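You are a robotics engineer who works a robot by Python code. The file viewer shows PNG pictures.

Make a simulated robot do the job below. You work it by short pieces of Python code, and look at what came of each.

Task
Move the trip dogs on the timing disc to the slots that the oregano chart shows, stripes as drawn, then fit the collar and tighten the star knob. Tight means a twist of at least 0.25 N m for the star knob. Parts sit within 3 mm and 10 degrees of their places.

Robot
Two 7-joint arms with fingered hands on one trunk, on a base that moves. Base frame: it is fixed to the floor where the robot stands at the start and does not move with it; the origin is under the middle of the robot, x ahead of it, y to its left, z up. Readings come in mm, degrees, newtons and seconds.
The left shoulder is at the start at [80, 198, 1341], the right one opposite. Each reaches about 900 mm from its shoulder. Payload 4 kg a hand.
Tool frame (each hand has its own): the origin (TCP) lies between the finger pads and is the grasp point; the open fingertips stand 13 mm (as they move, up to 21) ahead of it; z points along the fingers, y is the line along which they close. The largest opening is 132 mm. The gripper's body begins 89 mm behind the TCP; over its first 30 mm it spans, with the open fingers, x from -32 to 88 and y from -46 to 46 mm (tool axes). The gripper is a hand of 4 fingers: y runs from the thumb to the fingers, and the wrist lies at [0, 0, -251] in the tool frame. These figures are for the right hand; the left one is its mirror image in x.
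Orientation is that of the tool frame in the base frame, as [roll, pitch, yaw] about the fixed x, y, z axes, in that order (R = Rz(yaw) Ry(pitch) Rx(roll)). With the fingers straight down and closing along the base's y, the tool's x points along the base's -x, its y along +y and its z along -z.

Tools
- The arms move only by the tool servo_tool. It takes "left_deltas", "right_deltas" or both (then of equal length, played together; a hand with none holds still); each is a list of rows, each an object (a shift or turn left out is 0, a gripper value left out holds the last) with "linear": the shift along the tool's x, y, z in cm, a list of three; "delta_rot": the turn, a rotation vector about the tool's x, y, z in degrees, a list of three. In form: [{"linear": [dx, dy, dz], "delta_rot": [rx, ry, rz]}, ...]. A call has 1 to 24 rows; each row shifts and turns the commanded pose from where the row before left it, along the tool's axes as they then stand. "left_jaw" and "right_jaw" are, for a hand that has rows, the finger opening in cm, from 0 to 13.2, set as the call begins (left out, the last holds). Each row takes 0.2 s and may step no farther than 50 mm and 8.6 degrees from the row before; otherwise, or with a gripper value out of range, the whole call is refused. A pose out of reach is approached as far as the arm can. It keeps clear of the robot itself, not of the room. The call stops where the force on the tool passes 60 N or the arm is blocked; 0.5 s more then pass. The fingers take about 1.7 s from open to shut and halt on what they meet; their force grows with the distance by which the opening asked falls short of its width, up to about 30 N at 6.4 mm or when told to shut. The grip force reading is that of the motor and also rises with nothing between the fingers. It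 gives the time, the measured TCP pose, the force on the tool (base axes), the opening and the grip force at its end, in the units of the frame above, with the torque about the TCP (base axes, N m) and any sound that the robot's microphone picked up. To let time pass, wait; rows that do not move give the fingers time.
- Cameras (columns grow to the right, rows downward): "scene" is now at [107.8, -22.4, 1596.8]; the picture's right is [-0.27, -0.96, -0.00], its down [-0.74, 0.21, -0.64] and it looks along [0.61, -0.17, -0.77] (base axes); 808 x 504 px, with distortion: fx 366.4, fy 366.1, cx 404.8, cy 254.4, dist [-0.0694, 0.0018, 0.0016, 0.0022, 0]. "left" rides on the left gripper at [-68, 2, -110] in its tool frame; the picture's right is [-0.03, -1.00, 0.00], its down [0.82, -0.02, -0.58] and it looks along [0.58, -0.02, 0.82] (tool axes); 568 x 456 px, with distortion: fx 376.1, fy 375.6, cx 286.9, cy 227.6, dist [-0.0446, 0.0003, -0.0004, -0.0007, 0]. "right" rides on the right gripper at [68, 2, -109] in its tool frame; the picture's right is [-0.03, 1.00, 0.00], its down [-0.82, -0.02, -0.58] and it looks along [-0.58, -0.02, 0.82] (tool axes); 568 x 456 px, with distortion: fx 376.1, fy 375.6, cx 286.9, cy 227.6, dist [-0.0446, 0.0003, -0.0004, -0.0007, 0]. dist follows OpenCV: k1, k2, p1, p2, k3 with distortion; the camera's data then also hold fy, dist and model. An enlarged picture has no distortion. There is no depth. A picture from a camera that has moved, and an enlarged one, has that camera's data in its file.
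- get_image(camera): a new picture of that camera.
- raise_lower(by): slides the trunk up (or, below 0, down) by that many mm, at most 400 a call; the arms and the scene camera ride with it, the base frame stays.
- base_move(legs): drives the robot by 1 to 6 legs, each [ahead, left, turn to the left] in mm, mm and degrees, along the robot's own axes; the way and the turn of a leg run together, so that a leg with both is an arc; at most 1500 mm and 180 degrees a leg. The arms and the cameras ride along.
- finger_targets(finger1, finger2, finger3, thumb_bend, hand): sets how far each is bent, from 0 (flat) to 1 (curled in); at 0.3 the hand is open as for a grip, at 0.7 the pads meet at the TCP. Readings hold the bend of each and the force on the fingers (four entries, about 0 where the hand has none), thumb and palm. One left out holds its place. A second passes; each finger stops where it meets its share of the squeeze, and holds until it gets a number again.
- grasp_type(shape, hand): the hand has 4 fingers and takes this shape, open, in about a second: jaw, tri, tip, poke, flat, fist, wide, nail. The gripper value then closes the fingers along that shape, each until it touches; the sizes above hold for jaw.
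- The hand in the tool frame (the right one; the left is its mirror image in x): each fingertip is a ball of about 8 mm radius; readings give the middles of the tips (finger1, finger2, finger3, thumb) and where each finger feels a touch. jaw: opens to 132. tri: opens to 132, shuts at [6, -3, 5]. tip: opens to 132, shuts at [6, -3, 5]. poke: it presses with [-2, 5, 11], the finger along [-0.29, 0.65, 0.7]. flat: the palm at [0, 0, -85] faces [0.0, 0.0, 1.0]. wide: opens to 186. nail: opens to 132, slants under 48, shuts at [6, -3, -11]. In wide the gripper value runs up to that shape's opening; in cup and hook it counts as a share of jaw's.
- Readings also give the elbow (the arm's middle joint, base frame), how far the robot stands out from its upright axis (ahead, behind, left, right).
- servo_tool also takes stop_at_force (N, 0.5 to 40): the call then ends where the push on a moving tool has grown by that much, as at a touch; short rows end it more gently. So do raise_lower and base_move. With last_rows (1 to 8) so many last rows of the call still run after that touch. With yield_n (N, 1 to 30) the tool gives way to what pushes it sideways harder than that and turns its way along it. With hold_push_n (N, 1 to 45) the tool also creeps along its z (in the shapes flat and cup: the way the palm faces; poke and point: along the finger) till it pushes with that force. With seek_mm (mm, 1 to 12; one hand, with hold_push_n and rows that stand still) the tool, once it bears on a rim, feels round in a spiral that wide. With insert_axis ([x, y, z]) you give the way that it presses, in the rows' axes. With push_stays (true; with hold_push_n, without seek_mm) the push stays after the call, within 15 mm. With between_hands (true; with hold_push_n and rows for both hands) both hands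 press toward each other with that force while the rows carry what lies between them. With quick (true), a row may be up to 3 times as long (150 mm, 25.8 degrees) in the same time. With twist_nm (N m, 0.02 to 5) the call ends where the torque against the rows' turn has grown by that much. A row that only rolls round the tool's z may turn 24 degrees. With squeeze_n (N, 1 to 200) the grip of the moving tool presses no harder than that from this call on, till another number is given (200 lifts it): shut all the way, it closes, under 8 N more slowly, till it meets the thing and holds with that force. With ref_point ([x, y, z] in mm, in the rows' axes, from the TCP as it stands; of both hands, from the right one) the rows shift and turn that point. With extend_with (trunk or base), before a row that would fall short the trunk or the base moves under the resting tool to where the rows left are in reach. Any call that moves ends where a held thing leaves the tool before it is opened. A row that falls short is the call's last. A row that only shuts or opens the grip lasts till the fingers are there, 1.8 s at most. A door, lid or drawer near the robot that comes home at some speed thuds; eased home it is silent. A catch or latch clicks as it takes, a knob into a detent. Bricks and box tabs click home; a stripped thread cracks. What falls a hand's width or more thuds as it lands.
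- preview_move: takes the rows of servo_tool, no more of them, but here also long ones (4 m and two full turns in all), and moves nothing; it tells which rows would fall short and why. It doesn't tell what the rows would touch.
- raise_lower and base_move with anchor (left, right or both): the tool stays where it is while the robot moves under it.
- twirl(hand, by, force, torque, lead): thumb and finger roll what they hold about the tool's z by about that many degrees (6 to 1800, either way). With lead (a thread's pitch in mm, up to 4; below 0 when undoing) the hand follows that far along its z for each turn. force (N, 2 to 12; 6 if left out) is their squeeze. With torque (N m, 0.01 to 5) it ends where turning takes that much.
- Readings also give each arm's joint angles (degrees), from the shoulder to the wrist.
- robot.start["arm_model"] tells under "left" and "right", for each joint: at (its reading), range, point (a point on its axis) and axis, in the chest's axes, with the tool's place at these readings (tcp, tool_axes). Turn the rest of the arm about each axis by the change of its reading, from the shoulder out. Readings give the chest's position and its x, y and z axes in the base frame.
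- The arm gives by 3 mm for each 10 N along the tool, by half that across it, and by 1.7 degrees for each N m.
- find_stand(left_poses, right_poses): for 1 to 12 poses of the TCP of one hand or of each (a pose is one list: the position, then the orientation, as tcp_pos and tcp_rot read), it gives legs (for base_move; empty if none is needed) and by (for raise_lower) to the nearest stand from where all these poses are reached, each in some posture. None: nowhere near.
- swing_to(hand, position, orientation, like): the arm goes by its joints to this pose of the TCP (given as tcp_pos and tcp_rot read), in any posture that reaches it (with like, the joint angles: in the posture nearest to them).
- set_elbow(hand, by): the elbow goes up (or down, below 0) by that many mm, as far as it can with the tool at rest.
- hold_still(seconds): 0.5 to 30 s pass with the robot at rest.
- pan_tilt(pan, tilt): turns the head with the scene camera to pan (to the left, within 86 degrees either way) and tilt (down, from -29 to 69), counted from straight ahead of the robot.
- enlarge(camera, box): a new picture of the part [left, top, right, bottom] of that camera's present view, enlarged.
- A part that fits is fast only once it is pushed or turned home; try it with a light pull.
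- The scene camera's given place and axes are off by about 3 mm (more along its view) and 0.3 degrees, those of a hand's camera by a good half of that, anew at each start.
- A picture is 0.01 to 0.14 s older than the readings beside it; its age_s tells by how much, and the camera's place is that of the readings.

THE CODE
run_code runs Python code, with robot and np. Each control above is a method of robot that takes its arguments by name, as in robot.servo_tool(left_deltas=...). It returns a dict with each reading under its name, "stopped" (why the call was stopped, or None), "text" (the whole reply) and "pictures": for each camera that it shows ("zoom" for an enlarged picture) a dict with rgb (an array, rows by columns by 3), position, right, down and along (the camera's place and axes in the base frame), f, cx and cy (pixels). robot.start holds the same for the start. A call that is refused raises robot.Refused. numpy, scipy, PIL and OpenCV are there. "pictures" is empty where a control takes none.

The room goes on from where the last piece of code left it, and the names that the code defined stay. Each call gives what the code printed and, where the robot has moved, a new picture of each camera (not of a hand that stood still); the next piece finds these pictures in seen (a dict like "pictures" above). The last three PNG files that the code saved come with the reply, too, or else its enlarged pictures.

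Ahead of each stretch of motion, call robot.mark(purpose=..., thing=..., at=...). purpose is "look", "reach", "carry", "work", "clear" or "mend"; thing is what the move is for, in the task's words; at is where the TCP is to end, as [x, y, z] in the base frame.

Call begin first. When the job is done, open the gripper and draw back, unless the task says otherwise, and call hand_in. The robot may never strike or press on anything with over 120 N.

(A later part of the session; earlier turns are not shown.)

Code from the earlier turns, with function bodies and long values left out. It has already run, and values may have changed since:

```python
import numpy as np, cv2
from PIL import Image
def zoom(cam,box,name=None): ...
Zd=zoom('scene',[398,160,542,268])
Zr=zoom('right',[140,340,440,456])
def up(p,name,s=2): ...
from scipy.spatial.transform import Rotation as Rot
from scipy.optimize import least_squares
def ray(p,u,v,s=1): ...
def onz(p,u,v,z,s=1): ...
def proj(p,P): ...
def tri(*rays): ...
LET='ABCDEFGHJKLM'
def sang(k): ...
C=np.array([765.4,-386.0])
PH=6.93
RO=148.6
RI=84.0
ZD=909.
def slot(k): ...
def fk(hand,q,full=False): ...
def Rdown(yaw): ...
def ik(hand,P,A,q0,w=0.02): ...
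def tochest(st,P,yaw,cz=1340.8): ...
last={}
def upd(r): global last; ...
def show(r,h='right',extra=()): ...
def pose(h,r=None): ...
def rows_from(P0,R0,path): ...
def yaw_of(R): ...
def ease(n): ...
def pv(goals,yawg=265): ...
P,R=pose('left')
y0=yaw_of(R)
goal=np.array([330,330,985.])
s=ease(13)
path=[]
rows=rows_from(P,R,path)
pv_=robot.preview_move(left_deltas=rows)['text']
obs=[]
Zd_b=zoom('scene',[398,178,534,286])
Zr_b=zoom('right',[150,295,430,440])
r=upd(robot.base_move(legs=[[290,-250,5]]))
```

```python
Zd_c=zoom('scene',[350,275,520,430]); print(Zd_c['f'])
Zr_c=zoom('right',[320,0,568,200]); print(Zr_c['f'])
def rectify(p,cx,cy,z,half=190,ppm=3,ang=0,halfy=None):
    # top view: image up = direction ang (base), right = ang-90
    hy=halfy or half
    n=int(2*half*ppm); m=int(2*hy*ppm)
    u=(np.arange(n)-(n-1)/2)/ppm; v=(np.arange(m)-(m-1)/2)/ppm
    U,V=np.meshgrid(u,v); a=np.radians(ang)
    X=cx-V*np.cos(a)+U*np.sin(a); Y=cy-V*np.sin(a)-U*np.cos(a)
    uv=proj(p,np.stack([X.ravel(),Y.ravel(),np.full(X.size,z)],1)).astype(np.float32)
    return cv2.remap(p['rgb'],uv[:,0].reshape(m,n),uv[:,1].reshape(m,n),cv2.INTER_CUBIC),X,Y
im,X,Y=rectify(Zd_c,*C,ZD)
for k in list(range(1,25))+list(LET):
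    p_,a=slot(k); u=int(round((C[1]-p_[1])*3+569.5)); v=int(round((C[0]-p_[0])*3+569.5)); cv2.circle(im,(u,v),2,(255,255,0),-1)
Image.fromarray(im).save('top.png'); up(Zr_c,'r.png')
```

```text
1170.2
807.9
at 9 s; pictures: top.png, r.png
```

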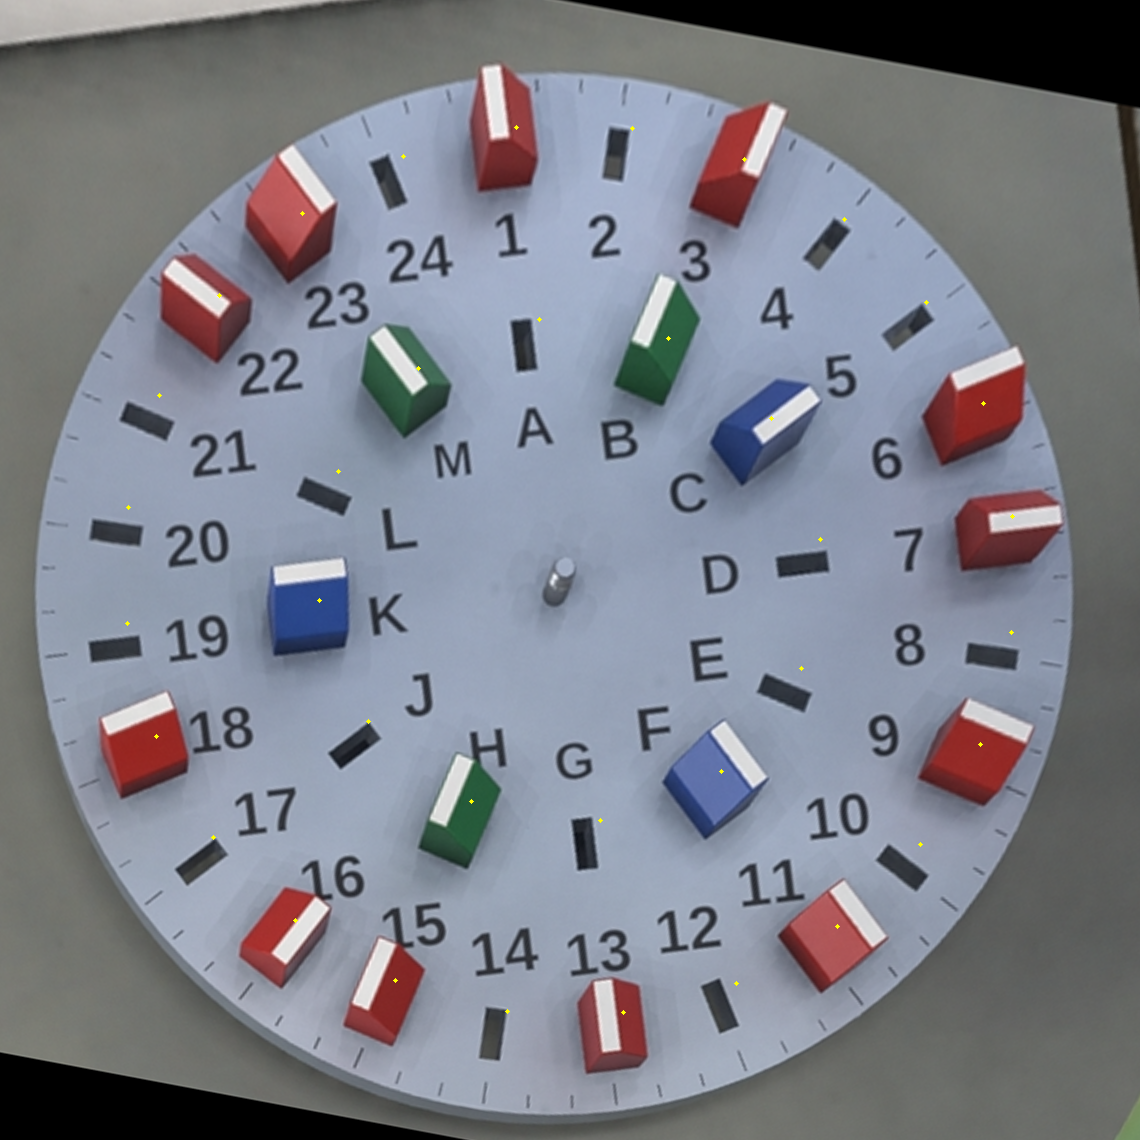

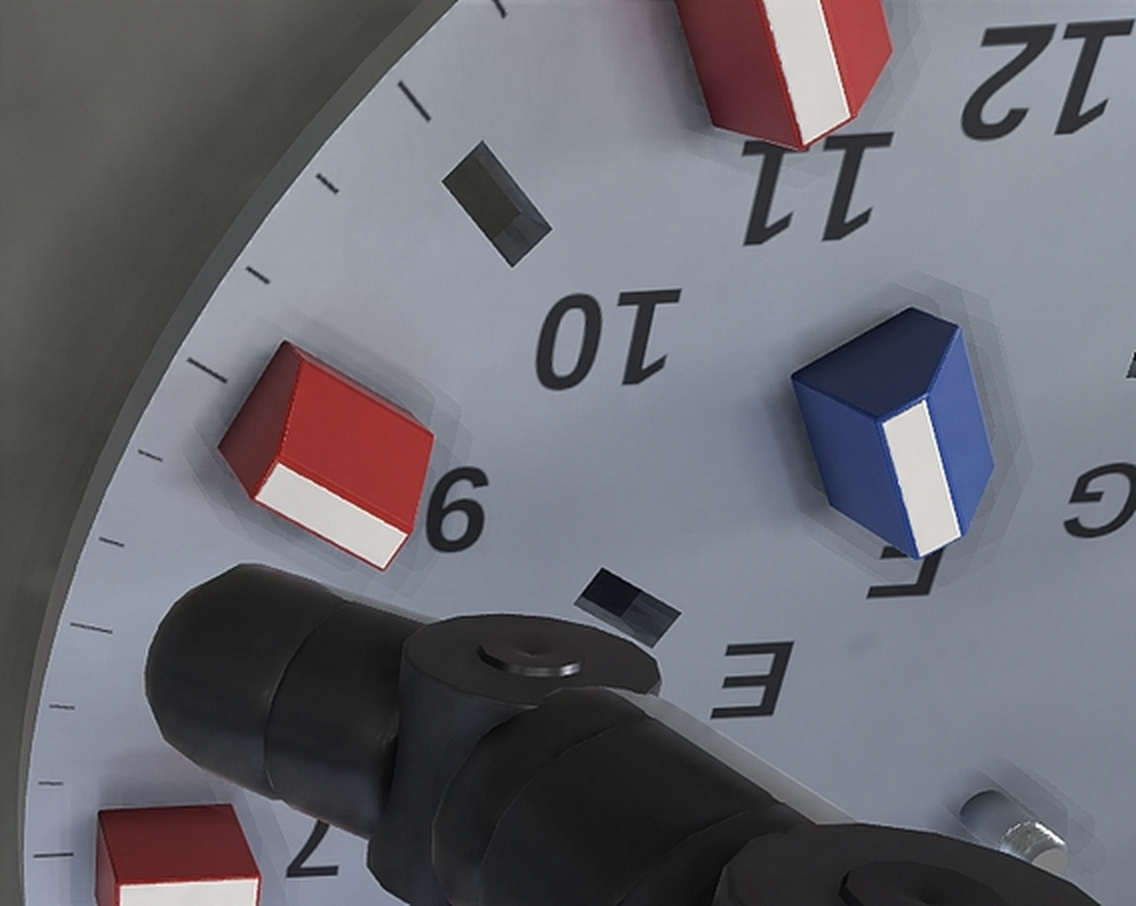

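```python
ALL=list(range(1,25))+list(LET)
occ={1:('r',-1),3:('r',1),6:('r',-1),7:('r',1),9:('r',-1),11:('r',-1),13:('r',1),15:('r',1),16:('r',-1),18:('r',1),22:('r',-1),23:('r',1),
     'B':('g',-1),'C':('b',1),'F':('b',-1),'H':('g',1),'K':('b',1),'M':('g',-1)}
target={2:('r',1),4:('r',-1),5:('r',1),8:('r',-1),10:('r',1),13:('r',-1),14:('r',1),17:('r',-1),19:('r',1),20:('r',-1),22:('r',1),24:('r',-1),
     'A':('b',-1),'E':('b',1),'H':('b',1),'C':('g',1),'G':('g',-1),'L':('g',-1)}
CORR={'scene':np.zeros(6),'right':np.zeros(6),'left':np.zeros(6)}
def corrected(p,cam,c=None):
    c=CORR[cam] if c is None else c
    M=np.array([p['right'],p['down'],p['along']]).T
    U_,_,Vt=np.linalg.svd(M); M=U_@Vt
    q=dict(p); q['position']=np.array(p['position'])+M@c[:3]
    M2=M@Rot.from_rotvec(c[3:6],degrees=True).as_matrix()
    q['right'],q['down'],q['along']=M2[:,0],M2[:,1],M2[:,2]
    return q
def detect(p,cam,keys=None,search=14,verbose=False,Cz=None):
    q=corrected(p,cam); out={}
    H,W=p['rgb'].shape[:2]
    for k in (keys or [k for k in ALL if k not in occ]):
        c,a=slot(k)
        uv=proj(q,[*c,ZD])[0]
        if not(5<uv[0]<W-5 and 5<uv[1]<H-5) or np.dot(np.r_[c,ZD]-q['position'],q['along'])<20: continue
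        ppm=8; im,X,Y=rectify(q,*c,ZD,half=search+6,halfy=search+11,ppm=ppm,ang=a)
        g=im.astype(float).mean(2); g=cv2.GaussianBlur(g,(0,0),1.0)
        bg=np.percentile(g,70); 
        m=(g<bg*0.72).astype(np.uint8)
        n,lab,st,cen=cv2.connectedComponentsWithStats(m)
        best=None
        for i in range(1,n):
            A=st[i,4]/ppm**2
            if not 95<A<165: continue
            pts=np.argwhere(lab==i)[:,::-1].astype(np.float32)
            (cx,cy),(w,h),an=cv2.minAreaRect(pts); w,h=sorted([w/ppm,h/ppm])
            if not(6<w<9.3 and 15.3<h<19 and A/(w*h)>0.86): continue
            ring=cv2.dilate((lab==i).astype(np.uint8),np.ones((19,19),np.uint8)).astype(bool)&~cv2.dilate((lab==i).astype(np.uint8),np.ones((11,11),np.uint8)).astype(bool)
            if np.percentile(g[ring],2)<bg*0.7: continue
            # edge refinement by steepest gradient
            def edge(prof,c0):
                d=np.abs(np.gradient(prof)); i0=int(round(c0)); lo=max(i0-8,1); hi=min(i0+9,len(d)-1)
                j=lo+np.argmax(d[lo:hi]); ww=d[max(j-5,0):j+6]**3; return (ww*np.arange(max(j-5,0),max(j-5,0)+len(ww))).sum()/ww.sum()
            ix,iy=int(round(cx)),int(round(cy))
            px=g[iy-45:iy+46].mean(0); py=g[:,ix-14:ix+15].mean(1)
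            l,r_=edge(px,cx-w*ppm/2),edge(px,cx+w*ppm/2); t,b=edge(py,cy-h*ppm/2),edge(py,cy+h*ppm/2)
            best=((l+r_)/2,(t+b)/2,(r_-l)/ppm,(b-t)/ppm)
        if best is None: continue
        from scipy.ndimage import map_coordinates as mc
        Pw=np.array([mc(X,[[best[1]],[best[0]]],order=1)[0],mc(Y,[[best[1]],[best[0]]],order=1)[0],ZD])
        out[k]=(proj(q,Pw)[0],Pw,best[2],best[3])
        if verbose: print('  slot',k,'off',Pw[:2]-c,'size',round(best[2],2),round(best[3],2))
    return out
def addobs(p,cam,tag,stand=1,**kw):
    d=detect(p,cam,**kw)
    if d: obs.append(dict(p={k:v for k,v in p.items() if k!='rgb'},cam=cam,tag=tag,stand=stand,pts={k:v[0] for k,v in d.items()}))
    return d
obs=[]
for p,cam,tag,st in [(Zd,'scene','a',0),(Zd_b,'scene','b',0),(Zd_c,'scene','c',1),(Zr,'right','ra',0),(Zr_b,'right','rb',0),(Zr_c,'right','rc',1)]:
    print(tag); addobs(p,cam,tag,st,verbose=True)
```

```text
a
  slot 2 off [0.79 0.03] size 6.9 17.26
  slot 4 off [0.62 0.35] size 6.92 17.13
  slot 5 off [0.51 0.52] size 6.89 17.13
  slot 12 off [-0.26  0.71] size 6.83 17.14
  slot 14 off [-0.33  0.27] size 6.9 17.18
  slot 17 off [-0.32 -0.28] size 6.85 17.11
  slot 19 off [-0.14 -0.4 ] size 6.92 17.15
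  slot 20 off [ 0.03 -0.38] size 6.94 17.16
  slot 21 off [ 0.24 -0.41] size 6.97 17.18
  slot 24 off [ 0.73 -0.17] size 6.8 17.15
  slot A off [0.44 0.04] size 6.81 17.19
  slot D off [0.13 0.49] size 6.94 17.09
  slot E off [-0.02  0.58] size 6.96 17.15
  slot G off [-0.24  0.36] size 6.85 17.19
  slot J off [-0.21 -0.01] size 6.88 17.08
  slot L off [ 0.12 -0.15] size 6.94 17.2
b
  slot 2 off [-0.43  0.92] size 6.88 17.18
  slot 4 off [-0.17  1.13] size 6.87 16.51
  slot 5 off [-0.46  1.55] size 6.85 17.15
  slot 8 off [-0.56  2.  ] size 6.79 17.05
  slot 10 off [-0.73  1.97] size 7.02 17.12
  slot 12 off [-0.71  1.6 ] size 6.83 17.08
  slot 14 off [-0.76  1.  ] size 6.89 17.15
  slot 17 off [-0.93  0.3 ] size 6.86 17.06
  slot 19 off [-0.93  0.13] size 6.88 17.08
  slot 20 off [-0.85  0.17] size 6.93 17.06
  slot 21 off [-0.75  0.2 ] size 6.93 17.08
  slot 24 off [-0.48  0.58] size 6.83 17.11
  slot A off [-0.57  0.87] size 6.79 17.14
  slot D off [-0.69  1.47] size 6.89 17.0
  slot E off [-0.78  1.54] size 6.89 17.04
  slot G off [-0.89  1.15] size 6.8 17.11
  slot J off [-0.89  0.67] size 6.82 17.02
  slot L off [-0.78  0.53] size 6.94 17.19
c
  slot 2 off [-8.62  5.47] size 6.88 17.22
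  slot 4 off [-8.51  6.04] size 6.8 17.04
  slot 5 off [-8.43  6.23] size 6.83 16.96
  slot 8 off [-7.99  6.44] size 6.91 17.04
  slot 10 off [-7.64  6.17] size 6.82 17.0
  slot 12 off [-7.49  5.56] size 6.83 17.02
  slot 14 off [-7.54  4.82] size 6.9 17.16
  slot 17 off [-8.06  4.03] size 6.82 17.01
  slot 19 off [-8.42  4.01] size 6.87 17.0
  slot 20 off [-8.54  4.07] size 6.82 16.93
  slot 21 off [-8.62  4.27] size 6.87 17.04
  slot 24 off [-8.74  4.94] size 6.76 17.04
  slot A off [-8.53  5.18] size 6.8 17.03
  slot D off [-8.21  5.84] size 6.85 17.05
  slot E off [-8.05  5.79] size 6.85 17.03
  slot G off [-7.9   5.15] size 6.78 16.99
  slot J off [-8.17  4.6 ] size 6.76 16.95
  slot L off [-8.48  4.67] size 6.83 17.0
ra
  slot 12 off [-5.26  3.63] size 7.0 17.14
  slot 14 off [-4.71  3.18] size 7.05 17.26
rb
  slot 12 off [-6.14  2.49] size 6.99 17.15
  slot 14 off [-5.79  1.64] size 6.99 17.3
  slot 17 off [-6.06  0.16] size 6.94 17.17
  slot 20 off [-7.03 -0.7 ] size 7.13 17.1
  slot 21 off [-7.4  -0.75] size 6.94 17.01
  slot D off [-7.63  1.88] size 7.1 17.1
  slot G off [-6.58  1.67] size 6.97 17.18
  slot J off [-6.63  0.61] size 6.96 17.17
rc
  slot 10 off [-11.67   7.7 ] size 7.02 17.12
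at 9 s; pictures: none, as the robot has not moved
```

```python
def bundle(verbose=True,sig_pos=0.5,sig_rot=0.05,use=None):
    global C,PH,RO,RI,ZD,PER
    O=[o for o in obs if use is None or use(o)]
    cams=['scene','right','left']; pri={'scene':[3,3,4,.3,.3,.3],'right':[1.7,1.7,2.2,.17,.17,.17],'left':[1.7,1.7,2.2,.17,.17,.17]}
    x0=np.r_[C,PH,RO,RI,ZD,np.concatenate([CORR[c] for c in cams]),0,0,0,np.zeros(6*len(O))]
    def res(x,split=False):
        out=[];per=[]
        for j,o in enumerate(O):
            ci=cams.index(o['cam']); e=x[27+6*j:33+6*j]
            q=corrected(o['p'],o['cam'],x[6+6*ci:12+6*ci]+e)
            ks=list(o['pts']); cc=x[:2]+(x[24:26] if o['stand']==0 else 0); ph=x[2]+(x[26] if o['stand']==0 else 0)
            a=np.radians([ph-sang(k) for k in ks]); rr=np.array([x[4] if isinstance(k,str) else x[3] for k in ks])
            Pw=np.stack([cc[0]+rr*np.cos(a),cc[1]+rr*np.sin(a),np.full(len(ks),x[5])],1)
            dist=np.linalg.norm(Pw-q['position'],axis=1)[:,None]
            d=(proj(q,Pw)-np.array([o['pts'][k] for k in ks]))/q['f']*dist
            per.append(d); out+=list(d.ravel()/0.08)
            sp=sig_pos*(2 if o['cam']=='scene' else 1)
            out+=list(e[:3]/sp)+list(e[3:]/sig_rot)
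        for ci,c in enumerate(cams): out+=list(x[6+6*ci:12+6*ci]/pri[c])
        out+=[x[24]/2.5,x[25]/2.5,x[26]/0.3]
        return per if split else np.array(out)
    s=least_squares(res,x0,loss='soft_l1',f_scale=2.0); x=s.x
    cov=np.linalg.inv(s.jac.T@s.jac); sd=np.sqrt(np.diag(cov))
    C=x[:2].copy();PH,RO,RI,ZD=x[2:6]
    for ci,c in enumerate(cams): CORR[c]=x[6+6*ci:12+6*ci].copy()
    PER={o['tag']:x[27+6*j:33+6*j] for j,o in enumerate(O)}
    if verbose:
        print('disc',x[:6],'sd',sd[:6]); print('corr',CORR,'stand0',x[24:27])
        if verbose>1:
            for j,(o,d) in enumerate(zip(O,res(x,True))): print('  ',o['tag'],len(d),'rms',round(float(np.sqrt((d**2).mean())),2),x[27+6*j:33+6*j])
bundle(2)
```

```text
disc [ 749.96 -382.2     6.8   145.29   82.17  912.84] sd [1.99 1.75 0.16 0.67 0.38 2.49]
corr {'scene': array([-1.45, -0.48,  6.71, -0.4 ,  0.35,  0.07]), 'right': array([-0.31, -0.32, -1.8 ,  0.05,  0.11, -0.1 ]), 'left': array([-0., -0.,  0., -0.,  0.,  0.])} stand0 [ 1.08 -0.79 -0.  ]
   a 16 rms 0.01 [-0.24  0.12  0.13  0.02  0.    0.  ]
   b 18 rms 0.04 [-0.08 -0.33  0.15 -0.   -0.01  0.01]
   c 18 rms 0.02 [ 0.17  0.15  0.04 -0.02  0.02 -0.01]
   ra 2 rms 0.03 [-0.45  0.06  0.11 -0.   -0.03 -0.01]
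   rb 8 rms 0.01 [ 0.41 -0.15 -0.24  0.01  0.05  0.  ]
   rc 1 rms 0.0 [ 0.    0.07  0.03 -0.   -0.    0.  ]
at 9 s; pictures: none, as the robot has not moved
```

```python
STAND=(301.5,-239.2,5.2)
J70={}
for k in ALL:
    q,e=ik('right',*tochest(STAND,[*slot(k)[0],950],180,1414),np.array([10,0,60,50,105,150,-30.])); J70[k]=q[6]
print({k:round(v) for k,v in J70.items()})
def nb(k,s):
    return LET[(LET.index(k)+s)%12] if isinstance(k,str) else (k-1+s)%24+1
def psis(k):
    a=slot(k)[1]; out=[]
    for base,idle in ((90,1),(270,-1)):   # pair A: idle side is CW(+1) for a+90
        for m in (-1,0,1,2):
            ps=a+base+360*m
            if abs(J70[k]-(ps-180))<148: out.append((ps,idle))
    return out
PS={k:psis(k) for k in ALL}; SP={k:slot(k)[0] for k in ALL}
def tcost(d,ang): return max(d/45,abs(ang)/12)+0.15*d/45+0.15*abs(ang)/12
def plan(allowB,width=6000):
    beam={(frozenset(occ),frozenset(),None,185.0):(0,[])}
    for step in range(18):
        nxt={}
        for (rem,done,lastk,ps),(c,seq) in beam.items():
            Pl=SP[lastk] if lastk is not None else np.array([698,-585.])
            full=rem|done
            for i in rem:
                col,sg=occ[i]; d0=np.linalg.norm(SP[i]-Pl)
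                for j,(cj,sj) in target.items():
                    if cj!=col or j in full: continue
                    d1=np.linalg.norm(SP[i]-SP[j])
                    if col=='r' and d1>125: continue
                    for p1,id1 in PS[i]:
                        for p2,id2 in PS[j]:
                            if id1*sg!=id2*sj: continue
                            for pair in ((1,-1) if allowB else (1,)):
                                if nb(i,id1*pair) in full: continue
                                n2=nb(j,id2*pair)
                                if n2 in full and n2!=i: continue
                                cc=c+tcost(d0,p1-ps)+tcost(d1,p2-p1)+(0.5 if pair<0 else 0)
                                key=(rem-{i},done|{j},j,round(p2,1))
                                if key not in nxt or nxt[key][0]>cc: nxt[key]=(cc,seq+[(i,j,round(p1),round(p2),pair)])
        def h(key):
            rem,done=key[0],key[1]; t=0
            for i in rem:
                b=[tcost(np.linalg.norm(SP[i]-SP[j]),abs((sang(i)+90*occ[i][1]-sang(j)-90*target[j][1]+180)%360-180)) for j in target if j not in done and target[j][0]==occ[i][0] and j!=i]
                t+=min(b) if b else 99
            return t
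        cand=sorted(nxt.items(),key=lambda kv:kv[1][0])[:width*4]
        hc={}
        def H(k):
            if k[:2] not in hc: hc[k[:2]]=h(k)
            return hc[k[:2]]
        beam=dict(sorted(cand,key=lambda kv:kv[1][0]+H(kv[0]))[:width])
    return sorted(beam.values(),key=lambda v:v[0])[0] if beam else None
import time;t0=time.time()
print(plan(False,300),time.time()-t0)
print(plan(True,300),time.time()-t0)
# finger geometry
pr=seen['right']; Pt,Rt=pose('right')
for nm,(u,v),xx in [('tip',(378,150),18),('dip',(438,141),29),('pip',(523,195),30),('outer',(405,124),18)]:
    o,d=ray(pr,u,v); o=Rt.T@(o-Pt); d=Rt.T@d; print(nm,o+d*(xx-o[0])/d[0])
```

```text
{1: 53, 2: 48, 3: 43, 4: 37, 5: 32, 6: 27, 7: 22, 8: 19, 9: 18, 10: 19, 11: 25, 12: 33, 13: 44, 14: 53, 15: 60, 16: 64, 17: 66, 18: 67, 19: 67, 20: 66, 21: 65, 22: 63, 23: 60, 24: 57, 'A': 48, 'B': 42, 'C': 35, 'D': 30, 'E': 29, 'F': 33, 'G': 42, 'H': 50, 'J': 55, 'K': 57, 'L': 56, 'M': 53}
None 6.05767297744751
None 11.917551517486572
tip [18.   29.85  3.65]
dip [ 29.    40.55 -16.06]
pip [ 30.    47.48 -45.97]
outer [18.   44.55 26.76]
at 9 s; pictures: none, as the robot has not moved
```

```python
from functools import lru_cache
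def moves(rem,done,allowB):
    full=rem|done
    for i in rem:
        col,sg=occ[i]
        for j,(cj,sj) in target.items():
            if cj!=col or j in full: continue
            d1=np.linalg.norm(SP[i]-SP[j])
            if col=='r' and (d1>125 or sg!=sj): continue
            for p1,id1 in PS[i]:
                for p2,id2 in PS[j]:
                    if id1*sg!=id2*sj or abs(p2-p1)>181: continue
                    for pair in ((1,-1) if allowB else (1,)):
                        if nb(i,id1*pair) in full: continue
                        n2=nb(j,id2*pair)
                        if n2 in full and n2!=i: continue
                        yield i,j,p1,p2,pair,d1,id1*pair,id2*pair
@lru_cache(None)
def mv(rem,done,allowB): return list(moves(rem,done,allowB))
@lru_cache(None)
def lb(rem,done,allowB):
    if not rem: return 0
    best=1e9
    for i,j,p1,p2,pair,d1,_,_ in mv(rem,done,allowB):
        best=min(best,tcost(d1,p2-p1)+lb(rem-{i},done|{j},allowB))
    return best
def split(s): return frozenset(k for k in s if not isinstance(k,str)),frozenset(k for k in s if isinstance(k,str))
def plan(allowB,width=2000):
    ro,ri=split(occ); E=frozenset()
    beam={(ro,E,ri,E,None,185.0):(0,[])}
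    for step in range(18):
        nxt={}
        for (ro,do,ri,di,lastk,ps),(c,seq) in beam.items():
            Pl=SP[lastk] if lastk is not None else np.array([698,-585.]); fo=ro|do
            for ring in (0,1):
                for i,j,p1,p2,pair,d1,s1,s2 in (mv(ri,di,allowB) if ring else mv(ro,do,allowB)):
                    cc=c+tcost(np.linalg.norm(SP[i]-Pl),p1-ps)+tcost(d1,p2-p1)+(0.5 if pair<0 else 0)
                    if ring:
                        for k,s_ in ((i,s1),(j,s2)):
                            if nb(2*LET.index(k)+1,s_) in fo: cc+=2.0
                        key=(ro,do,ri-{i},di|{j},j,round(p2,1))
                    else: key=(ro-{i},do|{j},ri,di,j,round(p2,1))
                    if key not in nxt or nxt[key][0]>cc: nxt[key]=(cc,seq+[(i,j,round(p1),round(p2),pair)])
        sc={k:v[0]+lb(k[0],k[1],allowB)+lb(k[2],k[3],allowB) for k,v in nxt.items()}
        beam={k:nxt[k] for k in sorted(sc,key=sc.get)[:width] if sc[k]<1e8}
    return sorted(beam.values(),key=lambda v:v[0])[0] if beam else None
t0=time.time()
pA=plan(False,2500);print(pA,time.time()-t0)
pB=plan(True,2500);print(pB,time.time()-t0)
```

```text
None 0.06731486320495605
None 0.7679221630096436
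at 9 s; pictures: none, as the robot has not moved
```

```python
ro,ri=split(occ);E=frozenset()
print(lb(ro,E,True),lb(ri,E,True),lb(ro,E,False),lb(ri,E,False))
print({k:[(round(p),s) for p,s in v] for k,v in PS.items()})
print([(m[0],m[1],m[6]) for m in mv(ri,E,True)])
```

```text
28.13346754944791 1000000000.0 1000000000.0 1000000000.0
{1: [(97, 1), (277, -1)], 2: [(82, 1), (262, -1)], 3: [(247, -1)], 4: [(232, -1)], 5: [(217, -1)], 6: [(202, -1)], 7: [(187, -1)], 8: [(172, -1)], 9: [(337, 1), (157, -1)], 10: [(322, 1), (142, -1)], 11: [(307, 1), (127, -1)], 12: [(292, 1), (112, -1)], 13: [(277, 1), (97, -1)], 14: [(262, 1)], 15: [(247, 1)], 16: [(232, 1)], 17: [(217, 1)], 18: [(202, 1), (382, -1)], 19: [(187, 1), (367, -1)], 20: [(172, 1), (352, -1)], 21: [(157, 1), (337, -1)], 22: [(142, 1), (322, -1)], 23: [(127, 1), (307, -1)], 24: [(112, 1), (292, -1)], 'A': [(97, 1), (277, -1)], 'B': [(247, -1)], 'C': [(217, -1)], 'D': [(187, -1)], 'E': [(337, 1), (157, -1)], 'F': [(307, 1), (127, -1)], 'G': [(277, 1), (97, -1)], 'H': [(247, 1)], 'J': [(217, 1)], 'K': [(187, 1), (367, -1)], 'L': [(157, 1), (337, -1)], 'M': [(127, 1), (307, -1)]}
[('M', 'L', 1), ('M', 'L', 1), ('F', 'E', 1), ('F', 'E', -1), ('H', 'G', -1), ('K', 'E', -1)]
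at 9 s; pictures: none, as the robot has not moved
```

```python
for lim in (152,156,160,164):
    def psis(k):
        a=slot(k)[1]; out=[]
        for base,idle in ((90,1),(270,-1)):
            for m in (-1,0,1,2):
                ps=a+base+360*m
                if abs(J70[k]-(ps-180))<lim: out.append((ps,idle))
        return out
    PS={k:psis(k) for k in ALL}; mv.cache_clear(); lb.cache_clear()
    print(lim,lb(ro,E,True),lb(ri,E,True),lb(ro,E,False),lb(ri,E,False))
    if lb(ri,E,True)<1e8:
        print(plan(True,1200))
```

```text
152 28.13346754944791 1000000000.0 1000000000.0 1000000000.0
156 28.13346754944791 58.8604197943691 1000000000.0 1000000000.0
(np.float64(172.75305921948217), [(22, 20, 142, 172, -1), (18, 19, 202, 187, -1), (16, 17, 232, 217, 1), ('H', 'G', 247, 97, -1), ('F', 'H', 127, 247, 1), (3, 2, 247, 262, -1), (6, 4, 202, 232, 1), (7, 5, 187, 217, -1), ('C', 'E', 217, 157, -1), (9, 8, 157, 172, 1), ('M', 'L', 127, 157, 1), (23, 22, 127, 142, 1), (1, 24, 97, 112, -1), ('B', 'C', 67, 217, -1), ('K', 'A', 187, 277, -1), (13, 10, 277, 322, -1), (11, 13, 307, 277, 1), (15, 14, 247, 262, 1)])
160 28.133467549447907 58.8604197943691 1000000000.0 1000000000.0
(np.float64(170.56838568379519), [(22, 20, 142, 172, -1), (18, 19, 202, 187, -1), (16, 17, 232, 217, 1), ('H', 'G', 247, 97, -1), ('F', 'H', 127, 247, 1), ('C', 'E', 217, 157, -1), ('M', 'L', 127, 157, 1), (23, 22, 127, 142, 1), (1, 24, 97, 112, 1), (3, 2, 67, 82, 1), ('B', 'C', 67, 217, 1), (6, 4, 202, 232, 1), (7, 5, 187, 217, -1), (9, 8, 157, 172, 1), ('K', 'A', 187, 277, -1), (13, 10, 277, 322, -1), (11, 13, 307, 277, 1), (15, 14, 247, 262, 1)])
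164 28.133467549447907 58.8604197943691 1000000000.0 1000000000.0
(np.float64(170.56838568379519), [(22, 20, 142, 172, -1), (18, 19, 202, 187, -1), (16, 17, 232, 217, 1), ('H', 'G', 247, 97, -1), ('F', 'H', 127, 247, 1), ('C', 'E', 217, 157, -1), ('M', 'L', 127, 157, 1), (23, 22, 127, 142, 1), (1, 24, 97, 112, 1), (3, 2, 67, 82, 1), ('B', 'C', 67, 217, 1), (6, 4, 202, 232, 1), (7, 5, 187, 217, -1), (9, 8, 157, 172, 1), ('K', 'A', 187, 277, -1), (13, 10, 277, 322, -1), (11, 13, 307, 277, 1), (15, 14, 247, 262, 1)])
at 9 s; pictures: none, as the robot has not moved
```

```python
lim=152; PS={k:psis(k) for k in ALL}
PEN=5.0
def moves(rem,done,allowB):
    full=rem|done
    for i in rem:
        col,sg=occ[i]
        for j,(cj,sj) in target.items():
            if cj!=col or j in full: continue
            d1=np.linalg.norm(SP[i]-SP[j])
            if col=='r' and (d1>125 or sg!=sj): continue
            for p1,id1 in PS[i]:
                for p2,id2 in PS[j]:
                    if id1*sg!=id2*sj or abs(p2-p1)>181: continue
                    for pair in ((1,-1) if allowB else (1,)):
                        n2=nb(j,id2*pair)
                        v=int(nb(i,id1*pair) in full or (n2 in full and n2!=i))
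                        if v and pair<0: continue
                        yield i,j,p1,p2,pair,d1,id1*pair,id2*pair,v
@lru_cache(None)
def mv(rem,done,allowB): return list(moves(rem,done,allowB))
@lru_cache(None)
def lb(rem,done,allowB):
    if not rem: return 0
    return min([1e9]+[tcost(m[5],m[3]-m[2])+PEN*m[8]+lb(rem-{m[0]},done|{m[1]},allowB) for m in mv(rem,done,allowB)])
def plan(allowB,width=2000):
    ro,ri=split(occ); E=frozenset()
    beam={(ro,E,ri,E,None,185.0):(0,[])}
    for step in range(18):
        nxt={}
        for (ro,do,ri,di,lastk,ps),(c,seq) in beam.items():
            Pl=SP[lastk] if lastk is not None else np.array([698,-585.]); fo=ro|do
            for ring in (0,1):
                for i,j,p1,p2,pair,d1,s1,s2,v in (mv(ri,di,allowB) if ring else mv(ro,do,allowB)):
                    cc=c+tcost(np.linalg.norm(SP[i]-Pl),p1-ps)+tcost(d1,p2-p1)+(0.5 if pair<0 else 0)+PEN*v
                    if step==0 and (pair<0 or v or ring): continue
                    if ring:
                        for k,s_ in ((i,s1),(j,s2)):
                            if nb(2*LET.index(k)+1,s_) in fo: cc+=2.0
                        key=(ro,do,ri-{i},di|{j},j,round(p2,1))
                    else: key=(ro-{i},do|{j},ri,di,j,round(p2,1))
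                    if key not in nxt or nxt[key][0]>cc: nxt[key]=(cc,seq+[(i,j,round(p1),round(p2),pair,v)])
        sc={k:v[0]+lb(k[0],k[1],allowB)+lb(k[2],k[3],allowB) for k,v in nxt.items()}
        beam={k:nxt[k] for k in sorted(sc,key=sc.get)[:width] if sc[k]<1e8}
    return sorted(beam.values(),key=lambda v:v[0])[0] if beam else None
t0=time.time()
pB=plan(True,2500);print(pB,time.time()-t0)
```

```text
(np.float64(178.9983584646792), [(1, 24, 97, 112, 1, 0), (22, 20, 142, 172, -1, 0), (18, 19, 202, 187, -1, 0), (16, 17, 232, 217, 1, 0), ('H', 'G', 247, 97, -1, 0), ('F', 'H', 127, 247, 1, 0), (6, 4, 202, 232, 1, 1), (7, 5, 187, 217, -1, 0), ('C', 'E', 217, 157, -1, 0), (9, 8, 157, 172, 1, 0), ('M', 'C', 127, 217, -1, 0), ('B', 'L', 247, 337, 1, 1), (23, 22, 307, 322, 1, 0), (13, 10, 277, 322, -1, 0), (11, 13, 307, 277, 1, 0), (15, 14, 247, 262, 1, 0), ('K', 'A', 187, 277, -1, 0), (3, 2, 247, 262, 1, 0)]) 24.944935083389282
at 9 s; pictures: none, as the robot has not moved
```

```python
PLAN=[(22,20,142,172,-1),(18,19,202,187,-1),(16,17,232,217,1),('H','G',247,97,-1),('F','H',127,247,1),('C','E',217,157,-1),('M','L',127,157,1),(23,22,127,142,1),(1,24,97,112,1),(3,2,67,82,1),('B','C',67,217,1),(6,4,202,232,1),(7,5,187,217,-1),(9,8,157,172,1),('K','A',187,277,-1),(13,10,277,322,-1),(11,13,307,277,1),(15,14,247,262,1)]
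def psi_at(k,near):
    a=slot(k)[1]+90; return a+180*round((near-a)/180)
def tcp_for(k,psi,off,z):
    # off: the dog's centre in the tool frame (x,y)
    c=slot(k)[0]; o=Rdown(psi)@np.array([off[0],off[1],0]); return np.array([c[0]-o[0],c[1]-o[1],z])
def unwrap(y,near): return y+360*round((near-y)/360)
def resample(pts,step=42,rstep=8.2,nmin=1,soft=True):
    # pts: dense rows [x,y,z,yaw]; even rows with a soft start and end
    pts=np.array(pts,float); d=np.diff(pts,axis=0)
    c=np.maximum(np.linalg.norm(d[:,:3],axis=1)/step,np.abs(d[:,3])/rstep)+1e-9; s=np.r_[0,np.cumsum(c)]
    n=max(nmin,int(np.ceil(s[-1]+(0.9 if soft and s[-1]>3 else 0))))
    u=(ease(n) if soft else np.arange(1,n+1)/n)*s[-1]
    return np.stack([np.interp(u,s,pts[:,i]) for i in range(4)],1)
def go(h,W,start=None,preview=False,**kw):
    P0,R0=start or pose(h)
    rows=rows_from(P0,R0,[(w[:3],Rdown(w[3])) for w in W])
    if preview: return robot.preview_move(**{h+'_deltas':rows})['text']
    jaw=kw.pop('jaw',None)
    if jaw is not None: kw[h+'_jaw']=jaw
    r=upd(robot.servo_tool(**{h+'_deltas':rows},**kw))
    Pm,Rm=pose(h); e=Pm-W[-1][:3]; er=Rot.from_matrix(Rm@Rdown(W[-1][3]).T).as_rotvec(degrees=True)
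    print(f"t={r['t']} n={len(rows)} stop={r['stopped']} pos={Pm} err={e} rot={er} F={r[h+'_force']} T={r[h+'_ft_torque']} w={r[h+'_width']} g={r[h+'_grasp_force']} J7={r[h+'_joint angles'][6]}", [l for l in r['text'].split('\n') if 'sound' in l or 'hear' in l])
    return r
def line(a,b,n=50): return [np.array(a,float)+(np.array(b,float)-np.array(a,float))*u for u in np.linspace(0,1,n)]
i,j,p1,p2,pair=PLAN[0]
psi=psi_at(i,p1); G=tcp_for(i,psi,(18*pair,0),978)
P,R=pose('right'); W=resample(line([*P,unwrap(yaw_of(R),185)],[*G,psi]))
t=go('right',W,preview=True); print(t)
robot.mark(purpose='reach',thing='red trip dog in slot 22',at=G.tolist())
if t.startswith('every'): r=go('right',W,jaw=3.8)
print(last['right_fingertips'],last['right_joint angles'],last['chest position'])
```

```text
every row is in reach
right fingertips at the last pose, as now bent (base frame): [[834.0, -224.0, 970.0], [862.0, -246.0, 970.0], [825.0, -293.0, 970.0], [796.0, -271.0, 971.0]]
t=11.3 n=10 stop=None pos=[ 828.8 -256.7  975.7] err=[ 3.13  0.19 -2.3 ] rot=[-0.52  0.15 -0.1 ] F=[-0.1, -0.6, 0.0] T=[-0.02, 0.0, 0.03] w=36.9 g=0.0 J7=95.1 []
[[18.0, 26.4, 5.2], [-17.9, 25.9, 5.0], [-17.4, -27.1, 4.6], [18.1, -26.6, 5.3]] [-17.0, 4.6, 42.1, 62.9, 124.6, 141.5, 95.1] [306.3, -237.6, 1416.7]
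at 11 s; pictures: scene, right
```

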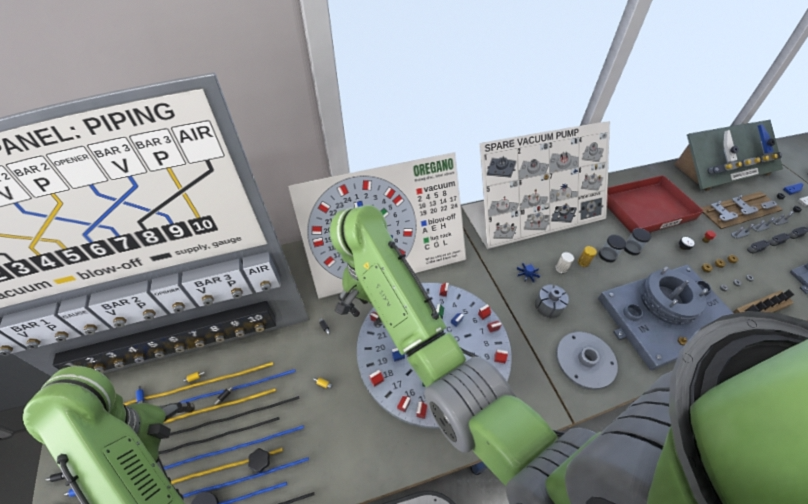

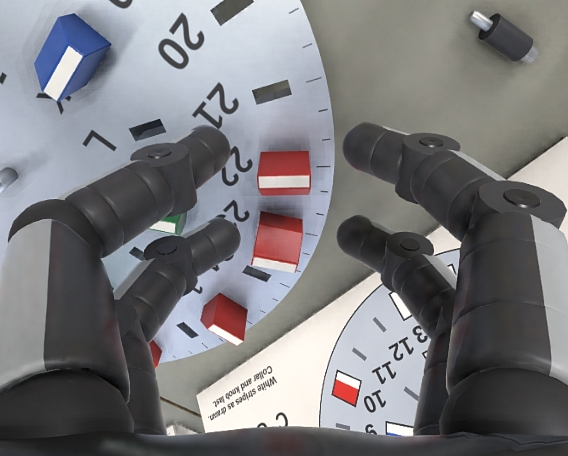

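```python
r=robot.get_image(camera='right'); print(r.keys()); print(r['text'])
print(r['pictures']['right']['position'],seen['right']['position'])
g1=r['pictures']['right']
Z1=zoom('right',[110,0,350,190]); Z2=zoom('right',[150,170,350,360])
for p,t in ((g1,'h1'),(Z1,'h1z'),(Z2,'h1y')): print(t); detect(p,'right',verbose=True)
```

```text
dict_keys(['stopped', 'text', 'taken', 'pictures'])
taken
[ 777.  -211.7 1085.8] [ 777.  -211.7 1085.8]
h1
  slot 2 off [0.72 0.42] size 6.85 16.81
  slot 21 off [0.58 0.83] size 6.96 16.92
  slot 24 off [0.69 0.62] size 6.92 16.97
  slot L off [0.56 0.75] size 6.93 16.94
h1z
  slot 21 off [0.74 0.84] size 7.0 17.03
  slot L off [0.71 0.76] size 6.99 17.01
h1y
  slot 2 off [1.02 0.36] size 6.97 17.04
  slot 24 off [0.96 0.59] size 7.01 17.04
at 11 s; pictures: 048_zoom.png, 049_zoom.png
```

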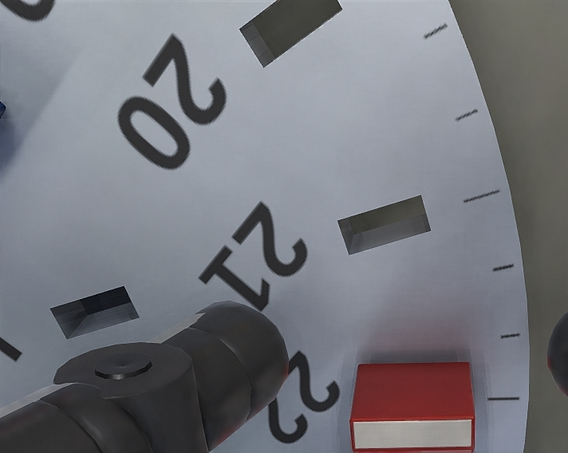

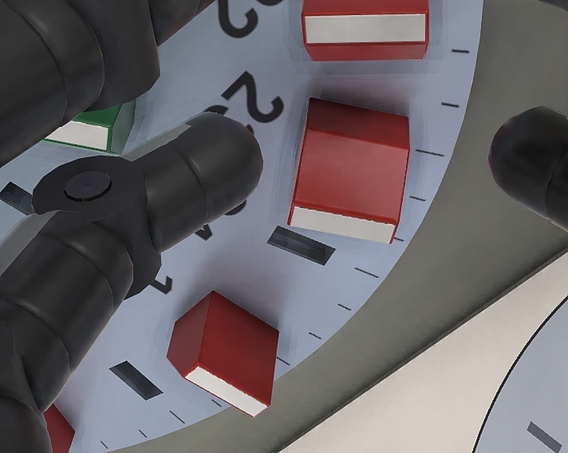

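```python
def camM(p):
    M=np.array([p['right'],p['down'],p['along']]).T; U_,_,Vt=np.linalg.svd(M); return U_@Vt
CT={}
for h in ('right','left'):
    Pt,Rt=pose(h,robot.start); p=robot.start['pictures'][h]
    CT[h]=(Rt.T@(p['position']-Pt),Rt.T@camM(p)); print(h,CT[h][0],CT[h][1].T.round(4).tolist())
def pose_from_pic(p,h):
    Rt=camM(p)@CT[h][1].T; return np.array(p['position'])-Rt@CT[h][0],Rt
Pp,Rp=pose_from_pic(g1,'right'); print(Pp,Rot.from_matrix(Rp).as_euler('xyz',degrees=True),last['right_tcp_pos'],last['right_tcp_rot'])
def addmulti(ps,cam,tag,**kw):
    # several enlargements of one view share one pose; store as ideal pinhole rays
    pts={}
    for p in ps:
        for k,v in detect(p,cam,**kw).items():
            pts[k]=np.array([(v[0][0]-p['cx'])/p['f'],(v[0][1]-p['cy'])/p['f']])*1000
    if pts:
        p=ps[0]; obs.append(dict(p=dict(position=p['position'],right=p['right'],down=p['down'],along=p['along'],f=1000.,cx=0.,cy=0.),cam=cam,tag=tag,stand=1,pts=pts))
    return list(pts)
print(addmulti([Z1,Z2],'right','h1'))
bundle(2)
Z3=zoom('right',[225,130,345,290]); up(Z3,'r.png'); print(Z3['f'])
```

```text
right [  68.99    2.17 -108.48] [[-0.0235, 0.9997, -0.0016], [-0.8152, -0.0201, -0.5788], [-0.5787, -0.0123, 0.8154]]
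left [ -69.4     4.09 -108.99] [[-0.0258, -0.9997, 0.0008], [0.8147, -0.0215, -0.5794], [0.5793, -0.0143, 0.815]]
[ 829.31 -256.94  977.41] [-179.57    0.05  141.62] [828.8, -256.7, 975.7] [-179.5, 0.2, 141.7]
[21, 'L', 2, 24]
disc [ 750.79 -382.13    6.79  145.51   82.29  912.23] sd [1.26 1.08 0.12 0.42 0.24 1.91]
corr {'scene': array([-1.8 , -0.95,  6.52, -0.4 ,  0.35,  0.07]), 'right': array([-0.58, -0.01, -1.11,  0.07,  0.11, -0.1 ]), 'left': array([ 0., -0.,  0., -0., -0., -0.])} stand0 [ 1.51 -1.15  0.  ]
   a 16 rms 0.01 [-0.25  0.15  0.18  0.02  0.    0.  ]
   b 18 rms 0.04 [-0.09 -0.35  0.11 -0.   -0.01  0.  ]
   c 18 rms 0.02 [ 0.15  0.1   0.03 -0.02  0.02 -0.01]
   ra 2 rms 0.03 [-0.45  0.13  0.04 -0.01 -0.03 -0.01]
   rb 8 rms 0.01 [ 0.43 -0.09 -0.4  -0.    0.04  0.  ]
   rc 1 rms 0.0 [ 0.04  0.12  0.05 -0.01  0.    0.  ]
   h1 4 rms 0.02 [-0.07 -0.16  0.23  0.03  0.   -0.  ]
1059.6
at 11 s; pictures: r.png
```

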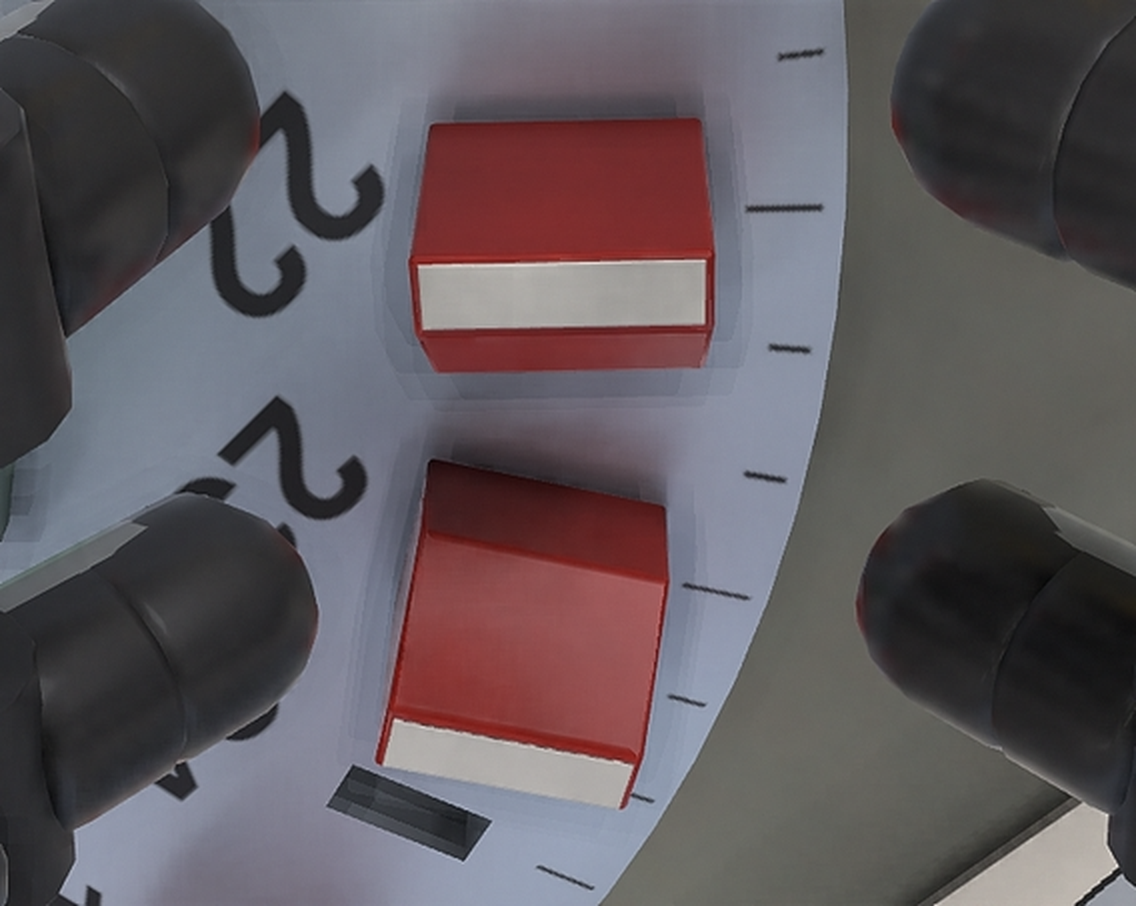

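```python
print(last['pictures'].keys())
if 'right' in last['pictures']:
    p=last['pictures']['right']; Pt,Rt=pose('right'); print(p['position'],p['age_s'],Rt.T@(p['position']-Pt),Rot.from_matrix(Rt.T@camM(p)@CT['right'][1].T).as_rotvec(degrees=True))
print(Zr_c['position'])
q=corrected(Z3,'right')
def loc(k,P):
    c,a=slot(k); d=P[:2]-c; a=np.radians(a); return np.array([d@[np.cos(a),np.sin(a)],d@[np.sin(a),-np.cos(a)],P[2]-ZD]) # radial, clockwise, up
def ontang(q,k,u,v,t,s=2):
    o,d=ray(q,u,v,s); lo=loc(k,o); ld=loc(k,o+d)-lo; return lo+ld*(t-lo[1])/ld[1]
print('22 base',loc(22,onz(q,430,125,ZD,2)),loc(22,onz(q,701,119,ZD,2)))
print('22 top',ontang(q,22,411,260,-9),ontang(q,22,713,254,-9))
print('23 base',loc(23,onz(q,429,460,ZD,2)),loc(23,onz(q,665,506,ZD,2)))
print('23 knee',ontang(q,23,424,533,-9),ontang(q,23,668,579,-9))
print('23 top',ontang(q,23,376,763,9),ontang(q,23,625,809,9))
```

```text
dict_keys([])
[ 630.  -589.  1167.8]
22 base [-11.85  -8.36   0.  ] [12.06 -8.41  0.  ]
22 top [-11.61  -9.    26.83] [11.87 -9.   26.78]
23 base [-11.77  -8.11   0.  ] [12.08 -8.38  0.  ]
23 knee [-11.54  -9.    13.68] [11.82 -9.   13.23]
23 top [-11.69   9.    25.88] [12.09  9.   25.87]
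at 11 s; pictures: none, as the robot has not moved
```

```python
CT['right']=(np.array([68.,2,-109]),CT['right'][1]); CT['left']=(np.array([-68.,2,-110]),CT['left'][1])
pairs={'right':[],'left':[]}
def here(h='right',log=True):
    p=robot.get_image(camera=h)['pictures'][h]
    Pt,Rt=pose(h)
    if log: pairs[h].append((Rt.T@(p['position']-Pt),Rot.from_matrix(Rt.T@camM(p)@CT[h][1].T).as_rotvec(degrees=True)))
    return pose_from_pic(p,h)
def perr(Pn,Rn,G,psi): return Pn-G,Rot.from_matrix(Rn@Rdown(psi).T).as_rotvec(degrees=True)
S=here(); print(S[0],pairs)
psi=psi_at(i,p1); G=tcp_for(i,psi,(18*pair,0),ZD+18.5)
W=np.array([[*G[:2],S[0][2]-12,psi],[*G[:2],G[2]+10,psi],[*G,psi]])
robot.mark(purpose='reach',thing='red trip dog in slot 22',at=G.tolist())
r=go('right',W,start=S)
S=here(); print('cam-based err',perr(*S,G,psi),pairs['right'][-1])
```

```text
[ 828.64 -256.19  976.88] {'right': [(array([  68.16,    2.25, -110.36]), array([-0.07,  0.15,  0.08]))], 'left': []}
t=12.3 n=3 stop=None pos=[ 826.5 -258.4  930.1] err=[-0.14 -1.74 -0.63] rot=[0.06 0.08 0.01] F=[-0.1, -0.3, 0.0] T=[0.01, -0.02, -0.01] w=36.9 g=0.0 J7=101.4 []
cam-based err (array([-0.82, -0.13, -0.09]), array([ 0.25,  0.19, -0.14])) (array([  69.14,    2.88, -109.78]), array([-0.07,  0.2 ,  0.15]))
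at 12 s; pictures: scene, right
```

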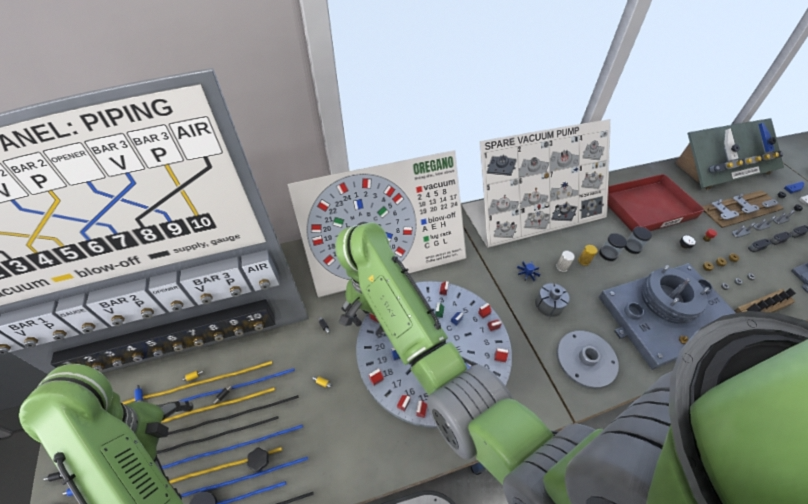

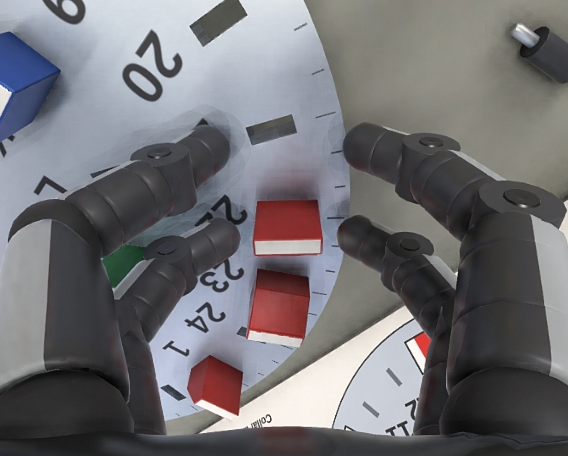

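```python
Z1=zoom('right',[150,0,350,160]); Z3=zoom('right',[205,170,375,306])
for p in (Z1,Z3): detect(p,'right',verbose=True)
print(addmulti([Z1,Z3],'right','g1')); bundle(2); up(Z3,'r.png')
q=corrected(Z3,'right'); Pt,Rt=S
im=np.array(Image.open('r.png'))
for t in last['right_fingertips'][1:3]:
    Pw=Pt+Rt@np.array(t); print(loc(22,Pw)); uv=proj(q,Pw)[0]*2+.5; rr=8*q['f']/np.dot(Pw-q['position'],q['along'])*2
    cv2.circle(im,(int(uv[0]),int(uv[1])),int(rr),(0,255,0),1)
Image.fromarray(im).save('r.png')
```

```text
slot 21 off [-1.27  0.47] size 7.03 17.09
[21]
disc [ 750.45 -381.58    6.83  145.54   82.31  912.18] sd [1.23 1.05 0.11 0.41 0.23 1.9 ]
corr {'scene': array([-2.05, -0.65,  6.09, -0.4 ,  0.33,  0.05]), 'right': array([-0.17, -0.07, -1.29,  0.07,  0.13, -0.13]), 'left': array([-0., -0., -0.,  0.,  0.,  0.])} stand0 [ 1.8  -1.03 -0.  ]
   a 16 rms 0.01 [-0.25  0.15  0.19  0.02  0.    0.  ]
   b 18 rms 0.04 [-0.1  -0.36  0.11 -0.   -0.01  0.  ]
   c 18 rms 0.02 [ 0.13  0.13 -0.01 -0.02  0.02 -0.01]
   ra 2 rms 0.03 [-0.45  0.08  0.09 -0.01 -0.03 -0.01]
   rb 8 rms 0.01 [ 0.42 -0.14 -0.34 -0.01  0.05  0.  ]
   rc 1 rms 0.0 [ 0.04  0.08  0.03 -0.    0.    0.  ]
   h1 4 rms 0.01 [-0.26 -0.63 -0.    0.04 -0.   -0.  ]
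   g1 1 rms 0.01 [ 0.23  0.57  0.14 -0.01  0.01  0.  ]
[24.99  0.08 13.4 ]
[-28.01  -0.58  13.73]
at 12 s; pictures: r.png
```

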